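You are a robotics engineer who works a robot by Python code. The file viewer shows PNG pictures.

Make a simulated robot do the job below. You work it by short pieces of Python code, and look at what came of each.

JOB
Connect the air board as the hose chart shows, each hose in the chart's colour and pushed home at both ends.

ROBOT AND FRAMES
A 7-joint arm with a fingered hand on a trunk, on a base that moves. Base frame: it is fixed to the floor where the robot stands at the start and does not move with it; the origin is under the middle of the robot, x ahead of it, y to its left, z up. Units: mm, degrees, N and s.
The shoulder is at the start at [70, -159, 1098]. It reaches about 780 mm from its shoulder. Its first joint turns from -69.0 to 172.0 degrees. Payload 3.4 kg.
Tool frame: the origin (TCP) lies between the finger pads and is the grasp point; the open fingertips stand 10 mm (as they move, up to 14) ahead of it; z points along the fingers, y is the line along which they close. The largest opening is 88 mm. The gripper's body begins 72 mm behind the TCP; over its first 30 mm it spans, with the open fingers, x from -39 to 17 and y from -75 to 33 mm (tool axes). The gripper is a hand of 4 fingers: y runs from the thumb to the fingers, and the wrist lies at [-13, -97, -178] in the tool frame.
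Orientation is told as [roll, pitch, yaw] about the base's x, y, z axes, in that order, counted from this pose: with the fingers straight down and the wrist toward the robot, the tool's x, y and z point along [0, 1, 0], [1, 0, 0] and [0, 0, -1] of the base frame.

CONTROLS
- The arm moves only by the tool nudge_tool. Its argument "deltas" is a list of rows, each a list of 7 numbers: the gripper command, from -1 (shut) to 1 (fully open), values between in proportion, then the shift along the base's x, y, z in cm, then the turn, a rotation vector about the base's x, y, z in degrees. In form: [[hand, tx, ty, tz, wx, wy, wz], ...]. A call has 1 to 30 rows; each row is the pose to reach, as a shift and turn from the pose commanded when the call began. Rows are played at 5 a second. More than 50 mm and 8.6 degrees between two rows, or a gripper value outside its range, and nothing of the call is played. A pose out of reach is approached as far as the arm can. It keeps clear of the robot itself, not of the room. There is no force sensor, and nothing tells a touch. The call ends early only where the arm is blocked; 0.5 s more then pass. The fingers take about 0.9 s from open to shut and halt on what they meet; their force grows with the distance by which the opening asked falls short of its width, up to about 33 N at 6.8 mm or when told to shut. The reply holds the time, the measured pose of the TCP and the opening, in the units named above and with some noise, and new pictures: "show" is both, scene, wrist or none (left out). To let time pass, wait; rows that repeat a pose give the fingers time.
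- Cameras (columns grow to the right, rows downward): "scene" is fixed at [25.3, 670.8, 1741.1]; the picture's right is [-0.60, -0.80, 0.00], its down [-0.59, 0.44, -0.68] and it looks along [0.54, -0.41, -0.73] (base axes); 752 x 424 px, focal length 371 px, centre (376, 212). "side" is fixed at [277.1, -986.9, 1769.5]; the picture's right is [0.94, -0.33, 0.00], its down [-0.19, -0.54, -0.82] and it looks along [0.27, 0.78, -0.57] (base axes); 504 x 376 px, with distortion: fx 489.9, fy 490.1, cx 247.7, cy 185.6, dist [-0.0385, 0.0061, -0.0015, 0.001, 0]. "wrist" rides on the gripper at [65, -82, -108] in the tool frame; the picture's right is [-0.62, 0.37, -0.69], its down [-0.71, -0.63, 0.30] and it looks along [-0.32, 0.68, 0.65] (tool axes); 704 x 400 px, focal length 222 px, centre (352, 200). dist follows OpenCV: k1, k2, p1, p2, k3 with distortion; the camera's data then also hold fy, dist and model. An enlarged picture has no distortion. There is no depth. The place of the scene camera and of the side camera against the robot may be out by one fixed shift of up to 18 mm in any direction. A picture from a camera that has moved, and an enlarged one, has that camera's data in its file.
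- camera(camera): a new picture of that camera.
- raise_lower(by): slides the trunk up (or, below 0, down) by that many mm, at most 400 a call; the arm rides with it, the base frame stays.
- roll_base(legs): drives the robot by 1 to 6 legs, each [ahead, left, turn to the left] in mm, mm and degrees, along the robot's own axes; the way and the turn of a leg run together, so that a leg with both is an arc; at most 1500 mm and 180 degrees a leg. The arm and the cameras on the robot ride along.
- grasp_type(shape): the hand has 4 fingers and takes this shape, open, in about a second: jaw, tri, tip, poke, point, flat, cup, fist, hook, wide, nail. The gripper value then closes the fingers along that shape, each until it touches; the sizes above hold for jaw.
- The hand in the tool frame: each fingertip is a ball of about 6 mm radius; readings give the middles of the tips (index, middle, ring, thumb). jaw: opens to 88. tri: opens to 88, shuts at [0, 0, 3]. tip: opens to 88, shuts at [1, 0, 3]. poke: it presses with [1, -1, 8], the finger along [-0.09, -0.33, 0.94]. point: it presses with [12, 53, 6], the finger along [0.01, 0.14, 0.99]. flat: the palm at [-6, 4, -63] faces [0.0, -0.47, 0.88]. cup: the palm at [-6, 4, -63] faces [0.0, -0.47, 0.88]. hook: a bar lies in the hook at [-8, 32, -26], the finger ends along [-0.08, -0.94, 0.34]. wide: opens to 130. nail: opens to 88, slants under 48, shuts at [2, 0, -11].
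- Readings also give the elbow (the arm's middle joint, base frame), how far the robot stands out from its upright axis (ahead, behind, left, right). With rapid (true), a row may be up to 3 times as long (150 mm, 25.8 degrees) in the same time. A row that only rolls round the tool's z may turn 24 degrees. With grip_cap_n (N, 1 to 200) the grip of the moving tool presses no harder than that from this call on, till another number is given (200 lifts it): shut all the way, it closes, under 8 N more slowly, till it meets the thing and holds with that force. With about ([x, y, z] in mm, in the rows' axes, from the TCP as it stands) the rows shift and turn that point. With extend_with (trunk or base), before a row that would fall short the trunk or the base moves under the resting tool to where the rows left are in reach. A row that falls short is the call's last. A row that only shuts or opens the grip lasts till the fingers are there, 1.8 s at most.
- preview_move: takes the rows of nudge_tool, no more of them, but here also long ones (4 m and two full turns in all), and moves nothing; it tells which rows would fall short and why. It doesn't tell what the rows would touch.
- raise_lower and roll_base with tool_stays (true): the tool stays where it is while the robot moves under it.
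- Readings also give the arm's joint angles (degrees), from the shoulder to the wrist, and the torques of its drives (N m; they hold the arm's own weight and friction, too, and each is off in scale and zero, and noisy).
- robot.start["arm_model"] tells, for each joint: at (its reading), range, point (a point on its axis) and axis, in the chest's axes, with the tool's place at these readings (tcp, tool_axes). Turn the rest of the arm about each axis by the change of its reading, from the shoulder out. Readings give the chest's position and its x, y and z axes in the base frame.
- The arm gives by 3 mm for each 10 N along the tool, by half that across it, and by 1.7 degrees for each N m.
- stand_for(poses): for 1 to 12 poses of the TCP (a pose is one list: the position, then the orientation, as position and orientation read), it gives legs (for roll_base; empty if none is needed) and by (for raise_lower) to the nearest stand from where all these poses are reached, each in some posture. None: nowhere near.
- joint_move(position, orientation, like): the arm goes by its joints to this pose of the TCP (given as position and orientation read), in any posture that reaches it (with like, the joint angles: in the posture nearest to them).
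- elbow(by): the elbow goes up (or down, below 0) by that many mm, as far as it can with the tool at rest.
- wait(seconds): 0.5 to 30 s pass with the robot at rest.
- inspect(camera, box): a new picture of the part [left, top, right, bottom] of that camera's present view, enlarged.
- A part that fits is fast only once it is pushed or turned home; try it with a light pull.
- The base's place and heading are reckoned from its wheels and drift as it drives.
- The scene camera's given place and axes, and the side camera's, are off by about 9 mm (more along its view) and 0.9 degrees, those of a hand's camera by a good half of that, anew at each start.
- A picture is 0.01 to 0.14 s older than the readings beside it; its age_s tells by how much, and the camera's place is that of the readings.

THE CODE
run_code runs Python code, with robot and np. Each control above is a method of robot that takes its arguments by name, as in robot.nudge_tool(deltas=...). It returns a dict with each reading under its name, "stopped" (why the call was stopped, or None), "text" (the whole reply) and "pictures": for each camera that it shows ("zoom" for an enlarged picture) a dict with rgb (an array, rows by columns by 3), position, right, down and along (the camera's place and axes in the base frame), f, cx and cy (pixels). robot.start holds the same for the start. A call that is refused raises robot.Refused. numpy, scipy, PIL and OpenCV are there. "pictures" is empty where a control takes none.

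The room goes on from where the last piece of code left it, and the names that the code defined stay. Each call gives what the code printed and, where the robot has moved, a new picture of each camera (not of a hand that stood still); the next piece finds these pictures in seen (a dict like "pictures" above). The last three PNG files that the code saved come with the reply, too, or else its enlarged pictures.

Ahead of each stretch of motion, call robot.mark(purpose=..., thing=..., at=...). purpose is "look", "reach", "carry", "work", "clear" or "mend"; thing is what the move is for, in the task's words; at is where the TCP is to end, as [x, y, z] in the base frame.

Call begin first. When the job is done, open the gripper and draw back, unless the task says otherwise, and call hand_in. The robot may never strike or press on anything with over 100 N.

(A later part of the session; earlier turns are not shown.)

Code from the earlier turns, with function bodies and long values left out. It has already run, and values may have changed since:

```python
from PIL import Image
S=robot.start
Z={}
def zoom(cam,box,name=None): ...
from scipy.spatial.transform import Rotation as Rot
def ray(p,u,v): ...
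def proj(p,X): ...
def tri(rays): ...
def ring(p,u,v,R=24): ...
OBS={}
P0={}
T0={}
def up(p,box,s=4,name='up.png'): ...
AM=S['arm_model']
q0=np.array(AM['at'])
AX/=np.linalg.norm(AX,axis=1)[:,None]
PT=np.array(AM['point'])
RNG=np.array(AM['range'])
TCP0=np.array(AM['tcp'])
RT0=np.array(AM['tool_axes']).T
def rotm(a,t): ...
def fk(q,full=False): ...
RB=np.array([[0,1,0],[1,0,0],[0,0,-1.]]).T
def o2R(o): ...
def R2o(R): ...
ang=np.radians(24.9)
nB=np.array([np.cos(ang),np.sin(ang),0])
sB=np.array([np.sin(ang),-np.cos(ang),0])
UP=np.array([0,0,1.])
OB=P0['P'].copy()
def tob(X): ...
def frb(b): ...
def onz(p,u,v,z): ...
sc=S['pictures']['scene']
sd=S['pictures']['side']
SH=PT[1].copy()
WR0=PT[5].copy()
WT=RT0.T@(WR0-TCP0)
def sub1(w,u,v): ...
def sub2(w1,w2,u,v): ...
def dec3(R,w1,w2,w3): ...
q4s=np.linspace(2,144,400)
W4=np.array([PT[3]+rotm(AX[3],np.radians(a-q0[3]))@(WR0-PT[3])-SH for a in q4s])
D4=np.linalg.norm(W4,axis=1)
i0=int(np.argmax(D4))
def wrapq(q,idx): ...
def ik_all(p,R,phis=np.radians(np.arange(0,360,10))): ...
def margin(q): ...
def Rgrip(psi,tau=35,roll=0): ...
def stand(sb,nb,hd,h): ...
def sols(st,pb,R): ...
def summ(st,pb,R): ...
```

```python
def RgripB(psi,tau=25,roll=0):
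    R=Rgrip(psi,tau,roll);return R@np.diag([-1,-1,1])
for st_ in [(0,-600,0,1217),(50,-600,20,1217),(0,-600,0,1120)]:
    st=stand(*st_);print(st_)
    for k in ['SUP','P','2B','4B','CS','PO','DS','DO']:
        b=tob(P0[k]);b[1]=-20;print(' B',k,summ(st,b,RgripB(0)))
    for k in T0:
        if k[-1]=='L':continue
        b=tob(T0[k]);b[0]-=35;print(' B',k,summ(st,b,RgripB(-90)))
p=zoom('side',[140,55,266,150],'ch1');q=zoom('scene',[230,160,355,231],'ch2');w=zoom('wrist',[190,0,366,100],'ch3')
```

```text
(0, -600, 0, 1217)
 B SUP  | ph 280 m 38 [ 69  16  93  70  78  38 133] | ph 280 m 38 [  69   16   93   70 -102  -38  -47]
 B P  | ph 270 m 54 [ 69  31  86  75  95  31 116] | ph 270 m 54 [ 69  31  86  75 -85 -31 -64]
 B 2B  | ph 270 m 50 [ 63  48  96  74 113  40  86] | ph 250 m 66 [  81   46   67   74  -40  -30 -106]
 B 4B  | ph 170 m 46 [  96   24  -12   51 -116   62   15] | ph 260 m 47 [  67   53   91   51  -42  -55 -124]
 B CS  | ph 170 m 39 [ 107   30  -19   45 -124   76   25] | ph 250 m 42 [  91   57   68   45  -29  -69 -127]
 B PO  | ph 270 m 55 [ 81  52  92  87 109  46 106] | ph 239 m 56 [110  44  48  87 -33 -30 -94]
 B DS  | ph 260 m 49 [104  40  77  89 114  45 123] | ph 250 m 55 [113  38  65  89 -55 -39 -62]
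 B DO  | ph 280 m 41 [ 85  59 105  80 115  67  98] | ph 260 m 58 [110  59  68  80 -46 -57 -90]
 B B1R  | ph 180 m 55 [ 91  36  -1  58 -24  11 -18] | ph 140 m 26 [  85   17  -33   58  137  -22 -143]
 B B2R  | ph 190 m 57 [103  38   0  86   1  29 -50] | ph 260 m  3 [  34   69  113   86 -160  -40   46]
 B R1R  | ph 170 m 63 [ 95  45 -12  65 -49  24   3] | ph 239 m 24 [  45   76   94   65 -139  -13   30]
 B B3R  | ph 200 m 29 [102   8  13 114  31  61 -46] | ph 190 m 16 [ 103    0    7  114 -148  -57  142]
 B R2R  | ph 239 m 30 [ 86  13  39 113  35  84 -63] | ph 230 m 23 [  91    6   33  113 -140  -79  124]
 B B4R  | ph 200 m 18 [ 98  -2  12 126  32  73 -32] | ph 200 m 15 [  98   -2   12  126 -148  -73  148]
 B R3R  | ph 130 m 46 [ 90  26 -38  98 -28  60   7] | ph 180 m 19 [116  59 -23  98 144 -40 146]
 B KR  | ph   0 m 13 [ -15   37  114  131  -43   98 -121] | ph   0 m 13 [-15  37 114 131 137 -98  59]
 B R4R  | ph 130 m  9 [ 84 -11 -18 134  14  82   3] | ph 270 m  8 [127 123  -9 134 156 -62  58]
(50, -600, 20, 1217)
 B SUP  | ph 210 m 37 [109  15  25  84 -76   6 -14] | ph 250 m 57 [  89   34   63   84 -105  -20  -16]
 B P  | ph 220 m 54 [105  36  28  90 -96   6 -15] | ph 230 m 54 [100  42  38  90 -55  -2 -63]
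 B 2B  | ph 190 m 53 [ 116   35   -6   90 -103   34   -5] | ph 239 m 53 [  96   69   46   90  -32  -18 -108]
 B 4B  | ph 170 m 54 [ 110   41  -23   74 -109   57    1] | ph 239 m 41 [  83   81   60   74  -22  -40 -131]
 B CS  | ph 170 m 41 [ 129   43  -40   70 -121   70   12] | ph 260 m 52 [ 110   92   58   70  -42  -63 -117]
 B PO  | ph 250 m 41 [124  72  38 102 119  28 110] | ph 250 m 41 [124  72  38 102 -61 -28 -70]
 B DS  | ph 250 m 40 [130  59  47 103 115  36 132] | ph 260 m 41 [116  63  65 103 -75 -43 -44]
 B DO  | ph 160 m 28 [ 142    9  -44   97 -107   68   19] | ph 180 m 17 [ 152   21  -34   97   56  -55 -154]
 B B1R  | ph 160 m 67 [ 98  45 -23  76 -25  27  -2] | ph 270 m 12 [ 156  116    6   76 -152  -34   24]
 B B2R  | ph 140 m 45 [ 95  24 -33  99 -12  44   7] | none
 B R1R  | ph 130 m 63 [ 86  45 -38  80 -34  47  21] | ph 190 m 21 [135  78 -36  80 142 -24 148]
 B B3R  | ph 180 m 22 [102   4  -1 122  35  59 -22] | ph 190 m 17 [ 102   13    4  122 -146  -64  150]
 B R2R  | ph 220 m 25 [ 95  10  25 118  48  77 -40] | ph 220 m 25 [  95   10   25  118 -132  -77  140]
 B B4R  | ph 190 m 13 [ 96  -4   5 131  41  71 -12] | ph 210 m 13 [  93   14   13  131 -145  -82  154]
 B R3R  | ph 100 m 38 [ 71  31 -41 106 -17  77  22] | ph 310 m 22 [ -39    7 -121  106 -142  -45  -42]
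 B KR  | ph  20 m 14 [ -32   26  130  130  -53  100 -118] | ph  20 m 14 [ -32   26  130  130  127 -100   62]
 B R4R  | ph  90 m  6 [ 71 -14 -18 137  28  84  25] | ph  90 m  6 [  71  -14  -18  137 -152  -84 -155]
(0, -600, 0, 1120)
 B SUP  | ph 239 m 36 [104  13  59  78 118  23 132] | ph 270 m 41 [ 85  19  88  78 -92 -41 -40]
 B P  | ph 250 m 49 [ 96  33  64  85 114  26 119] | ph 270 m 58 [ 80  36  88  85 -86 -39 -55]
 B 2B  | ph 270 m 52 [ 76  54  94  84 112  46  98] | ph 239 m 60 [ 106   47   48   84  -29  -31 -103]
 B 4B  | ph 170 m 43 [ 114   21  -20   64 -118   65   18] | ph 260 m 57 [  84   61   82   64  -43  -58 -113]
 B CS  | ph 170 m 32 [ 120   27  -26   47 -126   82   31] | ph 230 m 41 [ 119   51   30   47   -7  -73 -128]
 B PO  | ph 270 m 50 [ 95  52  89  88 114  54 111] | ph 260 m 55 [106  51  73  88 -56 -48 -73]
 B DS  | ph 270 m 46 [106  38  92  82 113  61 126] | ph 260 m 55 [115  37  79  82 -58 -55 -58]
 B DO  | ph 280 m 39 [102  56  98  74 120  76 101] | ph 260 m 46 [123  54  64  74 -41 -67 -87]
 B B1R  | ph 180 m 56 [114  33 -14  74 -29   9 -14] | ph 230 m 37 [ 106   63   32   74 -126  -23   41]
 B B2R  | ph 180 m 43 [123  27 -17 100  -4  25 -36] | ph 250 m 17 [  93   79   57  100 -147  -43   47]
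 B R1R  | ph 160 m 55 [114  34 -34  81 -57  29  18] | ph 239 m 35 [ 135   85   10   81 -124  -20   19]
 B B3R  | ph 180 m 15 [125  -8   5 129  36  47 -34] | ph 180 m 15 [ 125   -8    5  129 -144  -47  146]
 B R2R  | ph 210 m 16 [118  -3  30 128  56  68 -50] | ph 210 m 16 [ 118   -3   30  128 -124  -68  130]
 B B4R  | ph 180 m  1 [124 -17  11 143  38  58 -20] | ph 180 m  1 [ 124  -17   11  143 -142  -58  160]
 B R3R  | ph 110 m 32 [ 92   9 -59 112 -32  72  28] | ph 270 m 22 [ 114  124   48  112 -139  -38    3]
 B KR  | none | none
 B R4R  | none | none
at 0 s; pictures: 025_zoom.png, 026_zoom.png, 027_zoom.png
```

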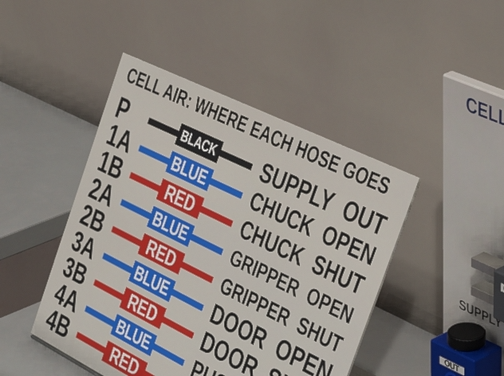

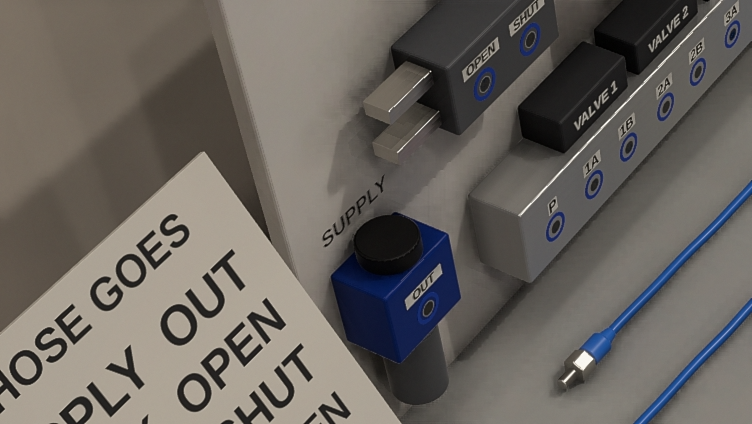

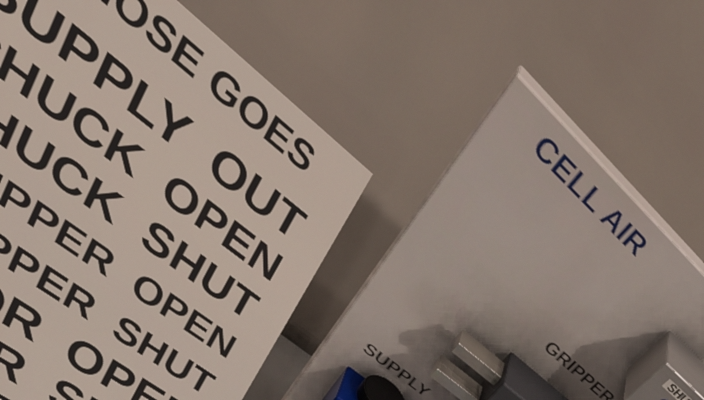

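```python
def onn(p,u,v,n=0):
    o,d=ray(p,u,v);return o+d*(n-(o-OB)@nB)/(d@nB)
X,e=tri([ray(Z['ch1'],419,178),ray(Z['ch2'],204,152)]);print('chart TR',tob(X),e)
X,e=tri([ray(Z['ch1'],123,53),ray(sc,127,306)]);print('chart TL',tob(X),e)
for nm,p,u,v in [('man TL','c1',328,277),('man BL','c1',339,342),('man TR','c2',541,259),('man BR','c2',545,318),('grip TL','c1',259,126),('grip BL','c1',268,194),('grip TR','c1',360,27),('grip BR','c1',367,95),('push TL','c2',322,311),('push BL','c2',328,372),('push TR','c2',430,204),('chuck TL','c2',527,110),('chuck BL','c2',528,193),('chuck TR','c2',598,41),('door TL','c2',201,233),('door BL','c2',213,303),('door BR','c2',463,79),('sup TL','c1',195,362),('sup BL','c1',207,422),('sup TR','c1',257,293)]:
    print(nm,tob(onn(Z[p],u,v)))
for nm,a,b in [('valve1 TL',('c1',369,178),('s2',113,64)),('man back TL',('c1',276,251),('s2',79,46))]:
    X,e=tri([ray(Z[a[0]],*a[1:]),ray(Z[b[0]],*b[1:])]);print(nm,tob(X),e)
up(Z['h5'],(230,130,380,240),7,'a.png');up(Z['g4'],(280,200,420,350),6,'b.png')
```

```text
chart TR [-188.42   36.36 1058.02] [1.570532834142491, 1.5705328341424865]
chart TL [-601.08   33.14 1063.25] [7.857355967750156, 7.857355967750012]
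man TL [-28.65  -0.   896.17]
man BL [-28.47  -0.   845.01]
man TR [327.8   -0.   894.92]
man BR [332.01  -0.   845.44]
grip TL [ -60.45   -0.   1027.74]
grip BL [-63.02  -0.   984.85]
grip TR [  27.04   -0.   1027.57]
grip BR [ 25.24  -0.   983.75]
push TL [  90.06    0.   1013.42]
push BL [ 89.74  -0.   972.34]
push TR [ 201.79   -0.   1013.12]
chuck TL [ 313.45   -0.   1011.42]
chuck BL [312.78  -0.   953.58]
chuck TR [ 403.2    -0.   1010.19]
door TL [   0.97   -0.   1118.99]
door BL [   2.14   -0.   1077.24]
door BR [ 242.75   -0.   1070.55]
sup TL [-137.45    0.    931.59]
sup BL [-138.96   -0.    887.87]
sup TR [-84.61   0.   933.57]
valve1 TL [ 25.83   6.   920.09] [1.6394241216772965, 1.6394241216773144]
man back TL [-26.11  35.36 895.99] [1.0285543441602683, 1.0285543441602596]
at 0 s; pictures: a.png, b.png
```

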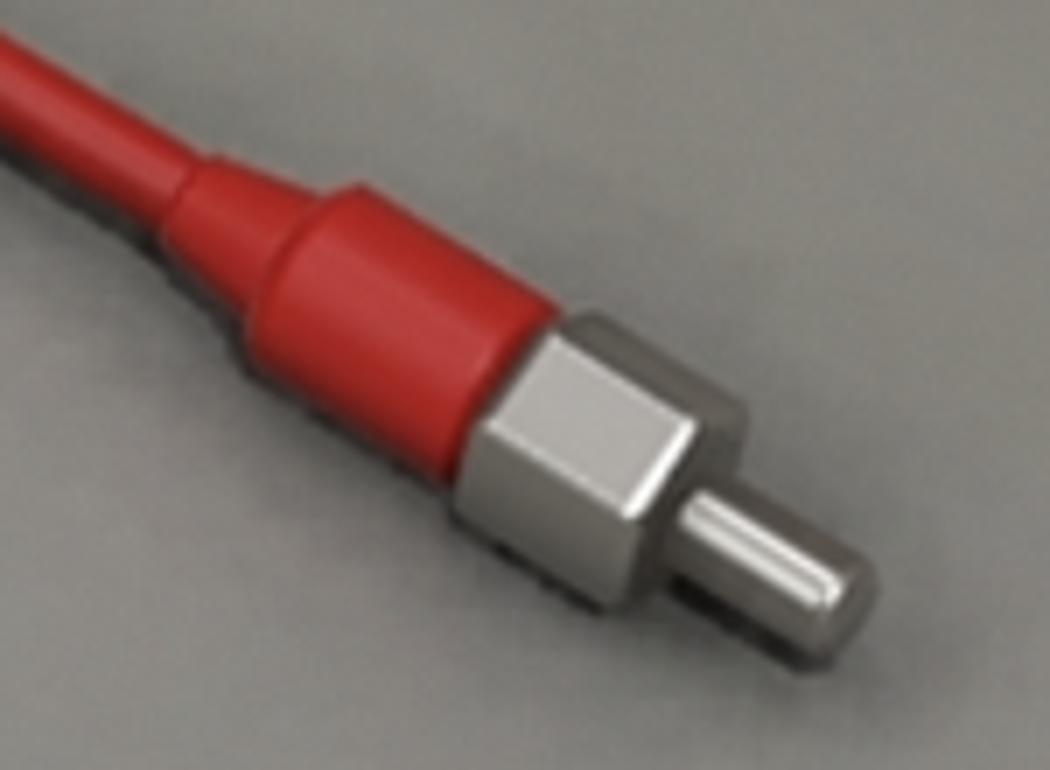

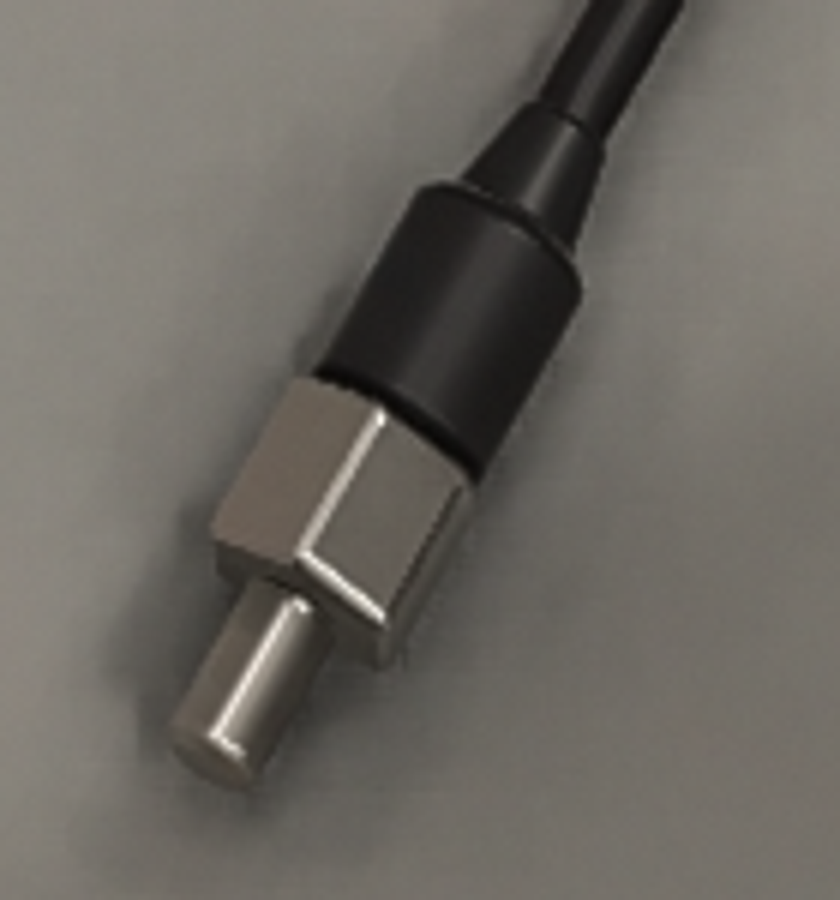

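```python
from PIL import ImageDraw
PL=dict(stem=15,rs=4,hexl=13,rh=9.2,sl=18,rsl=7.6,cone=10)
def plug_lines(tip,d,rollh=0,PL=PL):
    d=np.array(d,float);d/=np.linalg.norm(d);a=UP-d*(d@UP);a/=np.linalg.norm(a);b=np.cross(d,a)
    def circ(t,r,n=24,ph=0): return np.array([tip-d*t+r*(np.cos(x+ph)*a+np.sin(x+ph)*b) for x in np.linspace(0,2*np.pi,n+1)])
    t1=PL['stem'];t2=t1+PL['hexl'];t3=t2+PL['sl'];t4=t3+PL['cone'];ph=np.radians(rollh)
    L=[circ(0,PL['rs']-.8),circ(t1,PL['rs']),circ(t1,PL['rh'],6,ph),circ(t2,PL['rh'],6,ph),circ(t3,PL['rsl']),circ(t4,3.6),np.array([tip,tip-d*t4])]
    return L
def overlay(p,lines,box=None,s=5,name='o.png',pts=(),half=None,ctr=None,gain=1):
    if box is None:
        uv=np.array([proj(p,X) for l in lines for X in l]+[proj(p,X) for X in pts]);c=(uv.min(0)+uv.max(0))/2 if ctr is None else proj(p,ctr);h=half or (uv.max(0)-uv.min(0)).max()/2+15
        box=[int(c[0]-h),int(c[1]-h),int(c[0]+h),int(c[1]+h)];s=700/(box[2]-box[0])
    im=Image.fromarray(np.clip(255*(p['rgb']/255.)**(1/gain),0,255).astype(np.uint8)).crop(box);im=im.resize((int(im.width*s),int(im.height*s)),Image.BICUBIC);dr=ImageDraw.Draw(im)
    f=lambda X:tuple((proj(p,X)-np.array(box[:2]))*s)
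    for l in lines: dr.line([f(X) for X in l],fill=(0,255,0),width=1)
    for X in pts:
        u,v=f(X);dr.line([u-5,v,u+5,v],fill=(255,255,0));dr.line([u,v-5,u,v+5],fill=(255,255,0))
    if name: im.save(name)
    return im
def hcat(ims,name):
    W=sum(i.width for i in ims);Hh=max(i.height for i in ims);o=Image.new('RGB',(W,Hh));x=0
    for i in ims:o.paste(i,(x,0));x+=i.width
    o.save(name)
p=Z['h5'];f=lambda u,v:onz(p,230+u/7,130+v/7,797)
tip=f(850,620);rear=f(188,195);d=tip-rear;print(np.linalg.norm(d))
i1=overlay(p,plug_lines(tip,d),name=None)
p=Z['g4'];f=lambda u,v:onz(p,280+u/6,200+v/6,795)
tip=f(212,762);rear=f(572,128);d=tip-rear;print(np.linalg.norm(d))
i2=overlay(p,plug_lines(tip,d),name=None)
hcat([i1,i2],'a.png')
```

```text
48.060831937158376
47.46382485801251
at 0 s; pictures: a.png
```

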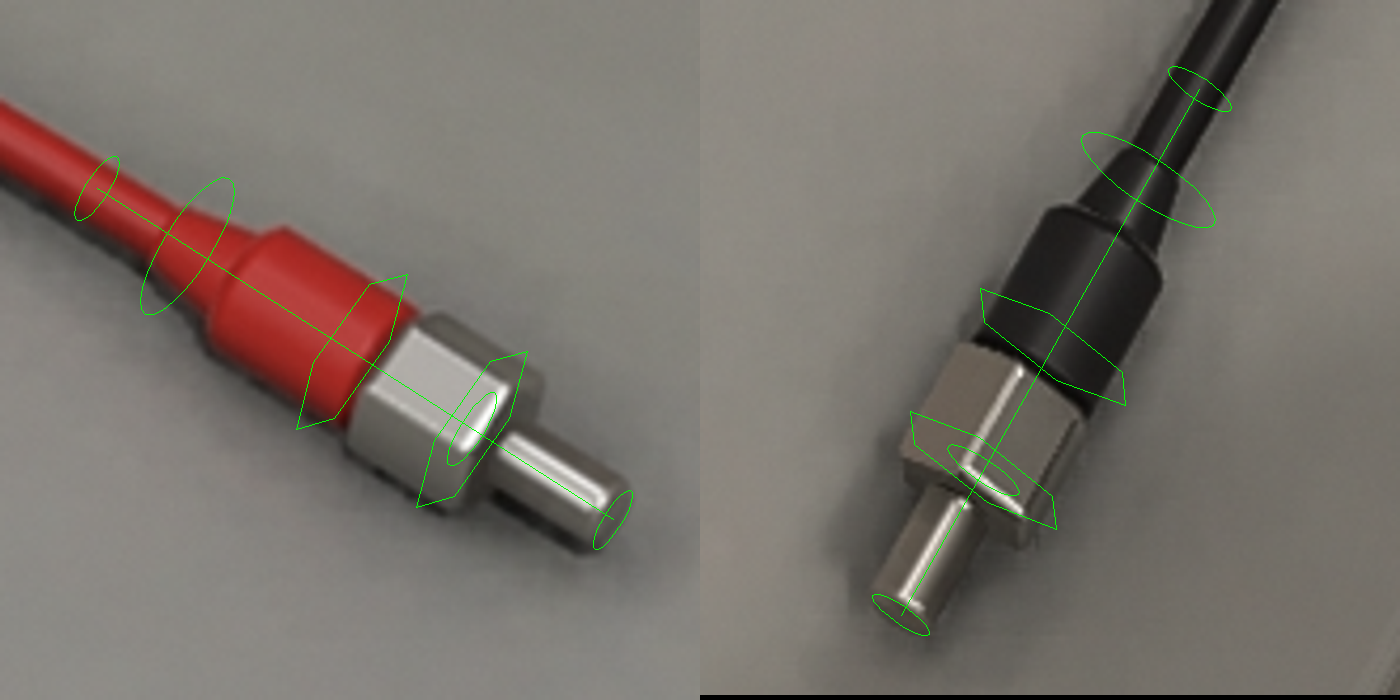

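```python
PL.update(stem=12,rs=3.5,hexl=12,rh=8.6,sl=15,rsl=7.2,cone=9)
p=Z['h5'];f=lambda u,v:onz(p,230+u/7,130+v/7,797)
tip=f(850,622);rear=f(188,195);d=tip-rear
i1=overlay(p,plug_lines(tip,d,30),name=None)
p=Z['g4'];f=lambda u,v:onz(p,280+u/6,200+v/6,795)
tip=f(210,762);rear=f(572,128);d=tip-rear
i2=overlay(p,plug_lines(tip,d,30),name=None)
hcat([i1,i2],'a.png')
def port_lines(X,n=None,rr=(4,6,8.5)):
    n=nB if n is None else n;s=np.cross(n,UP)
    return [np.array([X+r*(np.cos(x)*UP+np.sin(x)*s) for x in np.linspace(0,2*np.pi,33)]) for r in rr]
hcat([overlay(Z['s2'],port_lines(onn(Z['s2'],*OBS['2B'][0][1:])),name=None),overlay(Z['c1'],port_lines(onn(Z['c1'],*OBS['1A'][1][1:])),name=None)],'b.png')
```

```text
at 0 s; pictures: a.png, b.png
```

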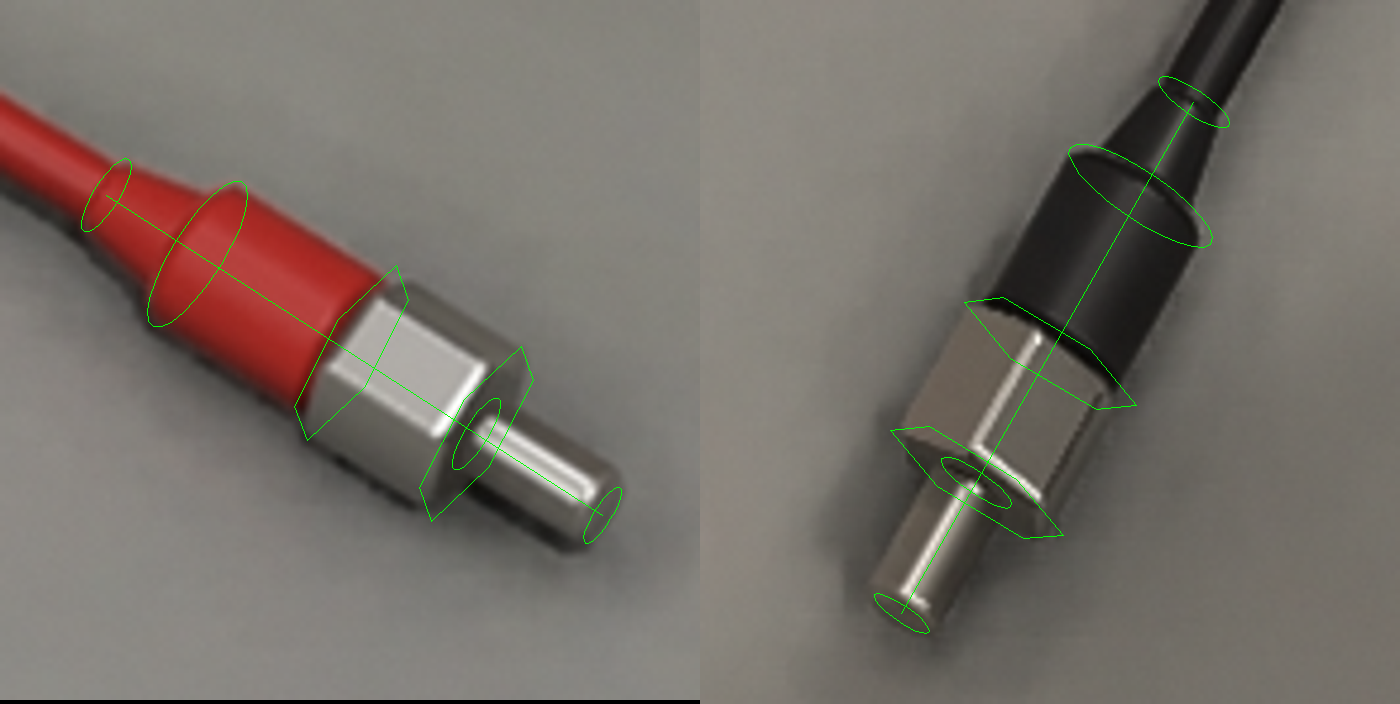

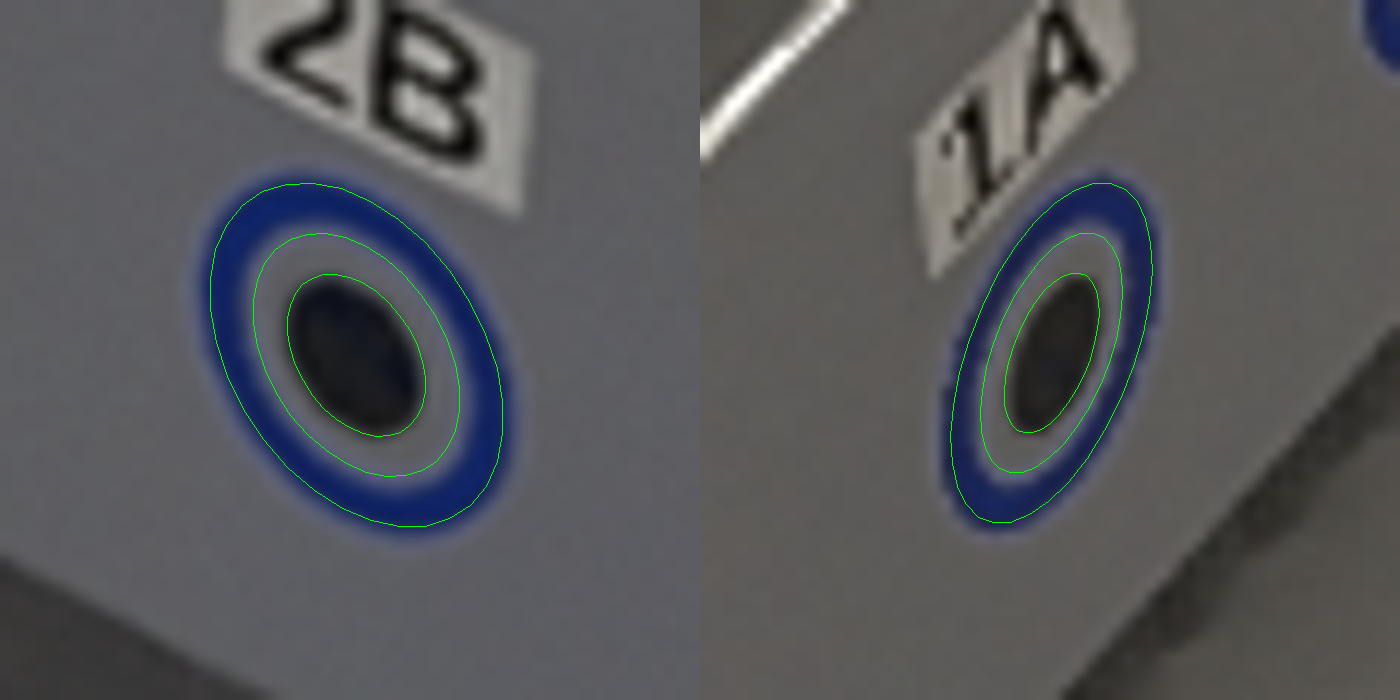

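```python
PL.update(stem=12,rs=3.25,hexl=12,rh=8.0,sl=15,rsl=6.8,cone=9)
PB_={k:tob(v) for k,v in P0.items()}
def pp(k,n=-20): b=PB_[k].copy();b[1]=n;return b
jobs={'B1L':([-20,-32,797],Rgrip(78)),'B2L':([-91,-85,797],Rgrip(90)),'R1L':([53,-139,797],Rgrip(90)),
'3A':(pp('3A'),Rgrip(0)),'1A':(pp('1A'),Rgrip(0)),'KR':([98,-388,797],RgripB(-90)),'R4R':([288,-348,797],RgripB(-90)),'R3R':([521,-277,797],RgripB(-90)),
'B3R':([187,-183,797],RgripB(-90)),'B1R':([510,-56,797],RgripB(-90)),'P':(pp('P'),RgripB(0)),'4B':(pp('4B'),RgripB(0)),'CS':(pp('CS'),RgripB(0)),'DO':(pp('DO'),RgripB(0)),
'SUP':(pp('SUP'),Rgrip(0,35,25)),'GO':(pp('GO'),Rgrip(0)),'DS':(pp('DS'),Rgrip(0)),'PB':(pp('PB'),Rgrip(0)),'L1':([-335,-180,797],Rgrip(90)),'L2':([-370,-370,797],Rgrip(105)),'L3':([0,-300,797],Rgrip(100))}
def best(st,pb,R):
    c,Rc=st;L=ik_all(Rc.T@(frb(pb)-c),Rc.T@R,np.radians(np.arange(180,345,20)))
    return max([margin(x[1]) for x in L],default=-1)
import itertools,time
t=time.time();res=[]
for sb,nb,hd in itertools.product([-40,20,80],[-660,-620],[0,15,30]):
    m={k:max(best(stand(sb,nb,hd,h),*v) for h in (1217,1120)) for k,v in jobs.items()}
    w=sorted(m.items(),key=lambda x:x[1])[:5];print(sb,nb,hd,[(a,int(b)) for a,b in w])
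print(time.time()-t)
```

```text
-40 -660 0 [('4B', -1), ('CS', -1), ('KR', 12), ('L2', 15), ('L1', 15)]
-40 -660 15 [('CS', -1), ('KR', 8), ('R4R', 16), ('L3', 23), ('L2', 29)]
-40 -660 30 [('CS', -1), ('KR', 5), ('R4R', 17), ('L3', 20), ('DS', 28)]
-40 -620 0 [('CS', -1), ('KR', 9), ('R4R', 14), ('L2', 15), ('L1', 17)]
-40 -620 15 [('KR', 6), ('R4R', 13), ('L3', 18), ('CS', 21), ('B3R', 26)]
-40 -620 30 [('KR', 5), ('R4R', 16), ('L3', 17), ('CS', 21), ('B3R', 22)]
20 -660 0 [('CS', -1), ('L1', 0), ('L2', 3), ('SUP', 7), ('GO', 9)]
20 -660 15 [('R4R', 11), ('KR', 12), ('L2', 17), ('L1', 22), ('L3', 23)]
20 -660 30 [('KR', 8), ('R4R', 11), ('L3', 19), ('B3R', 27), ('CS', 31)]
20 -620 0 [('L2', 2), ('L1', 4), ('KR', 10), ('R4R', 10), ('GO', 14)]
20 -620 15 [('R4R', 8), ('KR', 11), ('L2', 15), ('L3', 18), ('L1', 23)]
20 -620 30 [('KR', 8), ('R4R', 9), ('L3', 15), ('B3R', 20), ('DS', 29)]
80 -660 0 [('SUP', -1), ('GO', -1), ('L1', -1), ('L2', -1), ('1A', 10)]
80 -660 15 [('L2', 4), ('L1', 6), ('R4R', 9), ('GO', 17), ('KR', 19)]
80 -660 30 [('R4R', 8), ('KR', 14), ('L3', 20), ('DO', 20), ('L2', 22)]
80 -620 0 [('SUP', -1), ('GO', -1), ('L1', -1), ('L2', -1), ('R4R', 9)]
80 -620 15 [('L2', 2), ('R4R', 6), ('L1', 8), ('KR', 10), ('GO', 18)]
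80 -620 30 [('R4R', 6), ('KR', 14), ('L3', 16), ('L2', 18), ('B3R', 22)]
4.887369155883789
at 0 s; pictures: none, as the robot has not moved
```

```python
jobs['KRa']=([98,-388,797],Rgrip(-90));jobs['R4Ra']=([288,-348,797],Rgrip(-90));jobs['B4Ra']=([167,-266,797],Rgrip(-90));jobs['R3Ra']=([521,-277,797],Rgrip(-90))
jobs['Pa']=(pp('P'),Rgrip(0));jobs['CSa']=(pp('CS'),Rgrip(0));jobs['DOa']=(pp('DO'),Rgrip(0));jobs['4Ba']=(pp('4B'),Rgrip(0))
for k,v in jobs.items():
    print(k,[int(best(stand(20,-655,25,h),*v)) for h in (1098,1140,1180,1217)],summ(stand(20,-655,25,1160),*v))
print(frb([20,-655,0]))
```

```text
B1L [44, 49, 56, 63]  | ph 210 m 52 [104  36  18  91  -9  29  18] | ph 150 m  7 [101  -6 -25  91 157 -43 -93]
B2L [39, 44, 51, 58]  | ph 210 m 47 [104  29  19  96 -14  31  19] | ph 160 m  8 [ 105   -9  -15   96  155  -45 -105]
R1L [23, 28, 35, 42]  | ph 160 m 31 [108  13 -21 112 -39  61  62] | ph 190 m 26 [ 115   37   -7  112  137  -45 -141]
3A [40, 45, 50, 55]  | ph 200 m 47 [120  32   4  96  69  55  16] | ph 160 m 15 [ 115    2  -22   96  -90  -27 -156]
1A [36, 38, 40, 41]  | ph 210 m 41 [109  19  23  84  81  69  12] | ph 280 m  6 [  61   41  103   84 -154 -106  166]
KR [-1, -1, 2, 9]  | none | none
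R4R [-1, -1, 3, 10]  | none | none
R3R [35, 34, 37, 45]  | ph 110 m 42 [ 85  42 -52 101 -31  69  26] | ph 190 m 26 [ 20 114  78 101 137 -29 144]
B3R [10, 15, 21, 28]  | ph 160 m 18 [113   3 -18 125  23  44 -10] | ph 190 m 12 [ 119   29   -6  125 -152  -56  139]
B1R [50, 52, 54, 44]  | ph 110 m 58 [ 79  35 -55  60 -46  37  65] | ph 230 m 46 [  62   88   73   60 -118  -15   27]
P [54, 57, 61, 65]  | ph 260 m 54 [ 79  63  82  85 104  29 118] | ph 230 m 59 [110  51  33  85 -19 -14 -98]
4B [45, 43, 40, 36]  | ph 170 m 45 [ 112   49  -27   57 -119   66   17] | ph 250 m 47 [  66   83   90   57  -31  -56 -125]
CS [31, 34, 37, 34]  | ph 170 m 32 [ 124   54  -39   41 -126   83   29] | ph 250 m 38 [ 125   80   36   41  -27  -77 -126]
DO [27, 37, 43, 23]  | ph 280 m 41 [122  85  73  76 120  74  97] | ph 280 m 41 [122  85  73  76 -60 -74 -83]
SUP [38, 40, 43, 43]  | ph 230 m 42 [105  19  46  75  83  67  13] | ph 220 m  5 [ 109   14   37   75  -90  -61 -167]
GO [28, 28, 29, 31]  | ph 210 m 34 [122  11  29  79  96  80  -2] | ph 170 m  4 [129 -14  -2  79 -48 -57 168]
DS [23, 25, 29, 33]  | ph 210 m 30 [140  19  24  89  98  81 -11] | ph 170 m 14 [145  -9  -5  89 -48 -56 157]
PB [26, 28, 33, 40]  | ph 230 m 32 [137  51  20 104  66  79  -6] | ph 270 m 11 [  81   70   94  104 -140 -104  156]
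L1 [37, 35, 33, 29]  | ph 290 m 34 [ 56  12  95  75  11  55 -58] | ph 239 m 12 [  85    2   51   75 -152  -45  158]
L2 [27, 27, 26, 24]  | ph 300 m 27 [ 48   4  88  91   2  66 -58] | ph  10 m  8 [  3 -15 135  91 156 -56  69]
L3 [-1, 4, 12, 19]  | ph 150 m  8 [100  -6 -15 136 -25  88  51] | ph 150 m  8 [ 100   -6  -15  136  155  -88 -129]
KRa [20, 26, 32, 39]  | ph 220 m 29 [102  26  25 115 129  61  86] | ph 200 m 29 [ 108   10   13  115  -31  -50 -109]
R4Ra [20, 26, 32, 39]  | ph 180 m 29 [114  31 -13 115 131  46  54] | ph 170 m 29 [ 111   23  -17  115  -37  -40 -135]
B4Ra [40, 45, 48, 48]  | ph 220 m 36 [101  41  26  95 122  79  67] | ph 200 m 47 [ 107   27   10   95  -41  -68 -123]
R3Ra [38, 41, 44, 45]  | ph 190 m 49 [116  68 -16  73 113  65  21] | ph  59 m 38 [ 49  16 -82  73  80 -74 133]
Pa [34, 36, 38, 39]  | ph 220 m 37 [103  19  34  77  78  77   9] | ph 280 m  4 [  64   34  100   77 -152 -106  167]
CSa [26, 23, 40, 43]  | ph 160 m 36 [134  19 -44  97  75  11  13] | ph 140 m 31 [122   9 -54  97 118  -4 -17]
DOa [12, 14, 17, 21]  | ph 250 m 18 [151  65  28 104  63  93 -26] | ph 160 m 18 [148  -4 -32 104 -46 -28 143]
4Ba [36, 44, 51, 56]  | ph 180 m 47 [122  31 -18  95  62  35  23] | ph 150 m 33 [ 112   11  -34   95 -119  -16 -133]
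[247.64  -2.9    0.  ]
at 0 s; pictures: none, as the robot has not moved
```

```python
robot.mark(purpose='reach',thing='blue hose',at=[300,400,1380])
r=robot.roll_base(legs=[[229,-110,50]])
print(r['text'])
r=robot.raise_lower(by=100)
r=robot.grasp_type(shape='tri')
print(r['text'])
```

```text
clock: 2.8
position: [295.3, 395.0, 1282.0]
orientation: [-0.1, 0.0, 51.2]
finger_gap: 87.6
shape: jaw
fingertips: [[4.9, 48.8, 1.7], [-9.3, 50.1, 2.5], [-22.8, 50.3, -0.1], [-0.6, -50.4, 0.7]]
joint angles: [149.4, -14.8, 99.2, 53.9, 106.1, 105.0, -107.4]
joint torques: [5.28, 6.75, 2.07, -2.86, -0.43, -0.18, -0.02]
elbow: [425.7, 122.0, 1328.2]
trunk travel left (down, up): [-720.0, 120.0]
robot x, y, heading: [251.0, 4.3, 51.3]
stands out: [398.0, 255.0, 297.0, 251.0]
chest position: [251.2, 1.4, 1096.4]
chest axes: [[0.6264, 0.7795, 0.0004], [-0.7795, 0.6264, -0.0004], [-0.0006, 0.0, 1.0]]
clock: 5.4
position: [297.4, 394.8, 1380.9]
orientation: [0.1, 0.0, 51.2]
finger_gap: 86.2
shape: tri
fingertips: [[7.1, 49.0, 2.1], [-6.6, 50.7, 2.7], [-20.3, -6.4, -42.0], [-0.6, -50.4, 0.7]]
joint angles: [149.5, -14.8, 99.0, 53.8, 106.2, 104.9, -107.5]
joint torques: [5.46, 6.24, 2.37, -2.8, -0.43, -0.18, -0.04]
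elbow: [422.0, 117.3, 1426.3]
trunk travel left (down, up): [-820.0, 20.0]
robot x, y, heading: [251.0, 4.2, 51.3]
stands out: [399.0, 255.0, 296.0, 251.0]
chest position: [252.1, 1.4, 1197.0]
chest axes: [[0.6266, 0.7793, -0.0002], [-0.7793, 0.6266, 0.0], [0.0001, 0.0001, 1.0]]
at 5 s; pictures: scene, wrist, side
```

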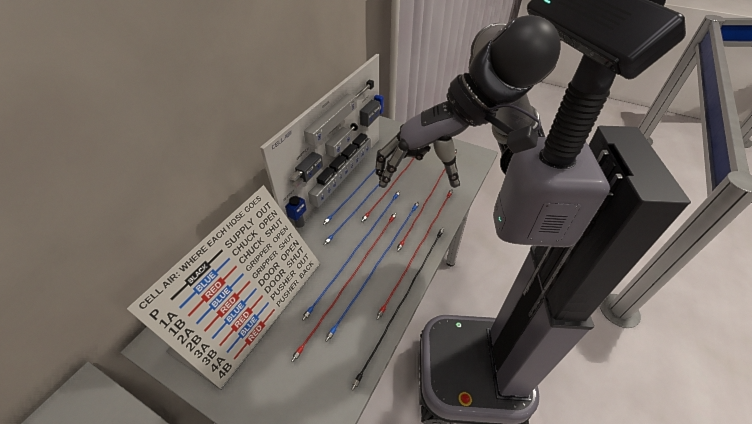

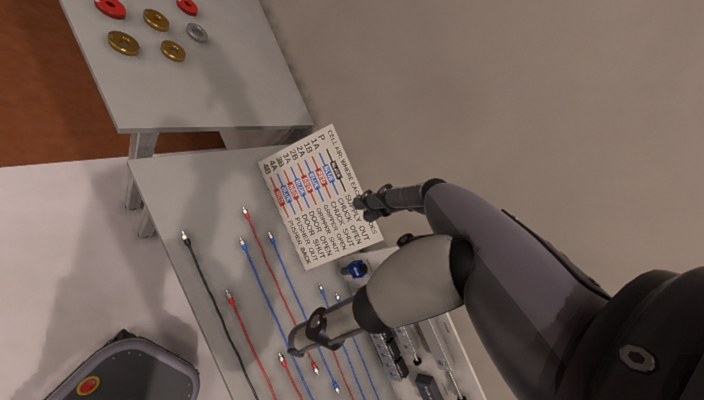

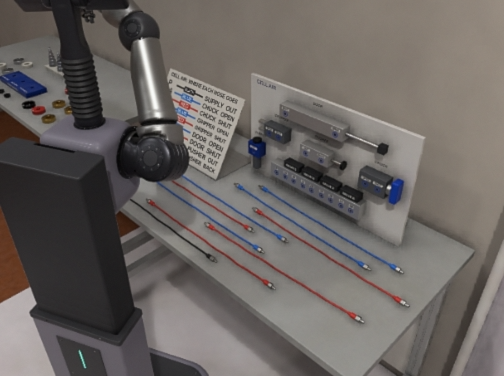

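```python
LAST=r
ps=[]
for i in range(8):
    rr=robot.camera(camera='wrist');w=rr['pictures']['wrist'];ps.append(np.r_[w['position'],w['right']*100,w['along']*100])
print(rr.keys(),rr['text']);ps=np.array(ps);print(ps)
zoom('scene',[365,95,490,200],'hand3')
zoom('wrist',[270,240,450,400],'w1')
zoom('wrist',[170,190,346,330],'w1b')
```

```text
dict_keys(['stopped', 'text', 'taken', 'pictures']) taken
[[ 194.3   372.9  1487.9    71.44  -10.31   69.21   68.1    32.96  -65.38]
 [ 194.3   372.9  1487.9    71.44  -10.31   69.21   68.1    32.96  -65.38]
 [ 194.3   372.9  1487.9    71.44  -10.31   69.21   68.1    32.96  -65.38]
 [ 194.3   372.9  1487.9    71.44  -10.31   69.21   68.1    32.96  -65.38]
 [ 194.3   372.9  1487.9    71.44  -10.31   69.21   68.1    32.96  -65.38]
 [ 194.3   372.9  1487.9    71.44  -10.31   69.21   68.1    32.96  -65.38]
 [ 194.3   372.9  1487.9    71.44  -10.31   69.21   68.1    32.96  -65.38]
 [ 194.3   372.9  1487.9    71.44  -10.31   69.21   68.1    32.96  -65.38]]
at 5 s; pictures: 040_zoom.png, 041_zoom.png, 042_zoom.png
```

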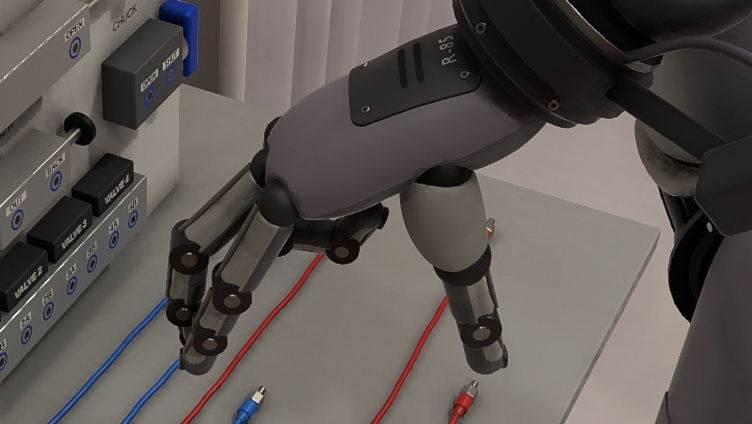

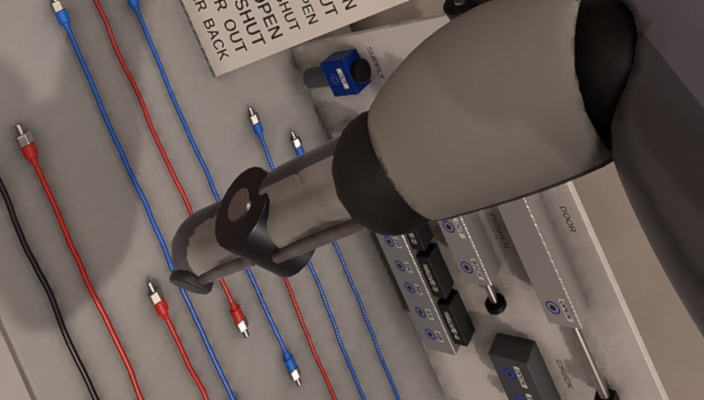

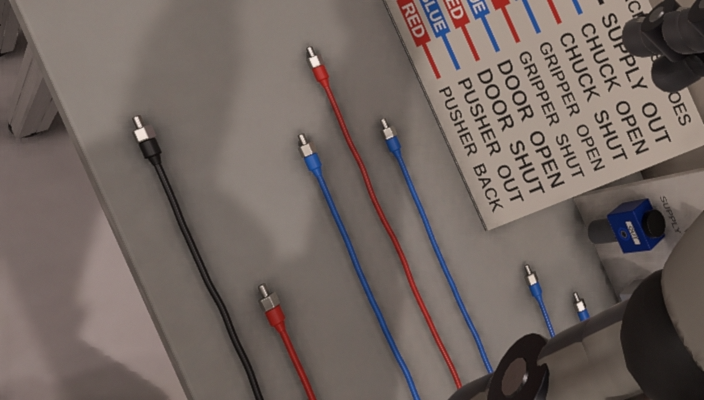

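```python
def show_pred(p,pts,name):
    im=Image.fromarray(p['rgb']).resize((p['rgb'].shape[1]*2,p['rgb'].shape[0]*2),Image.BICUBIC);dr=ImageDraw.Draw(im)
    for k,X in pts.items():
        u,v=proj(p,X)*2;dr.line([u-5,v,u+5,v],fill=(255,255,0));dr.line([u,v-5,u,v+5],fill=(255,255,0));dr.text((u+5,v+3),k,fill=(0,255,0))
    im.save(name)
show_pred(Z['w0'],{**P0,**T0},'a.png');show_pred(Z['w1'],{**P0,**T0},'b.png')
def tips_world(r): 
    R=o2R(r['orientation']);return np.array(r['position'])+np.array(r['fingertips'])@R.T
show_pred(Z['hand3'],dict(zip('imrt',tips_world(LAST))),'c.png')
for r_,w in((S,Z['w0']),(LAST,Z['w1'])):
    R=o2R(r_['orientation']);print(R.T@(w['position']-r_['position']),R.T@w['right'],R.T@w['down'],R.T@w['along'])
```

```text
[  66.7  -81.7 -105. ] [-0.62  0.37 -0.69] [-0.71 -0.63  0.3 ] [-0.32  0.68  0.65]
[  66.81  -81.67 -106.88] [-0.62  0.37 -0.69] [-0.71 -0.63  0.3 ] [-0.33  0.68  0.65]
at 5 s; pictures: a.png, b.png, c.png
```

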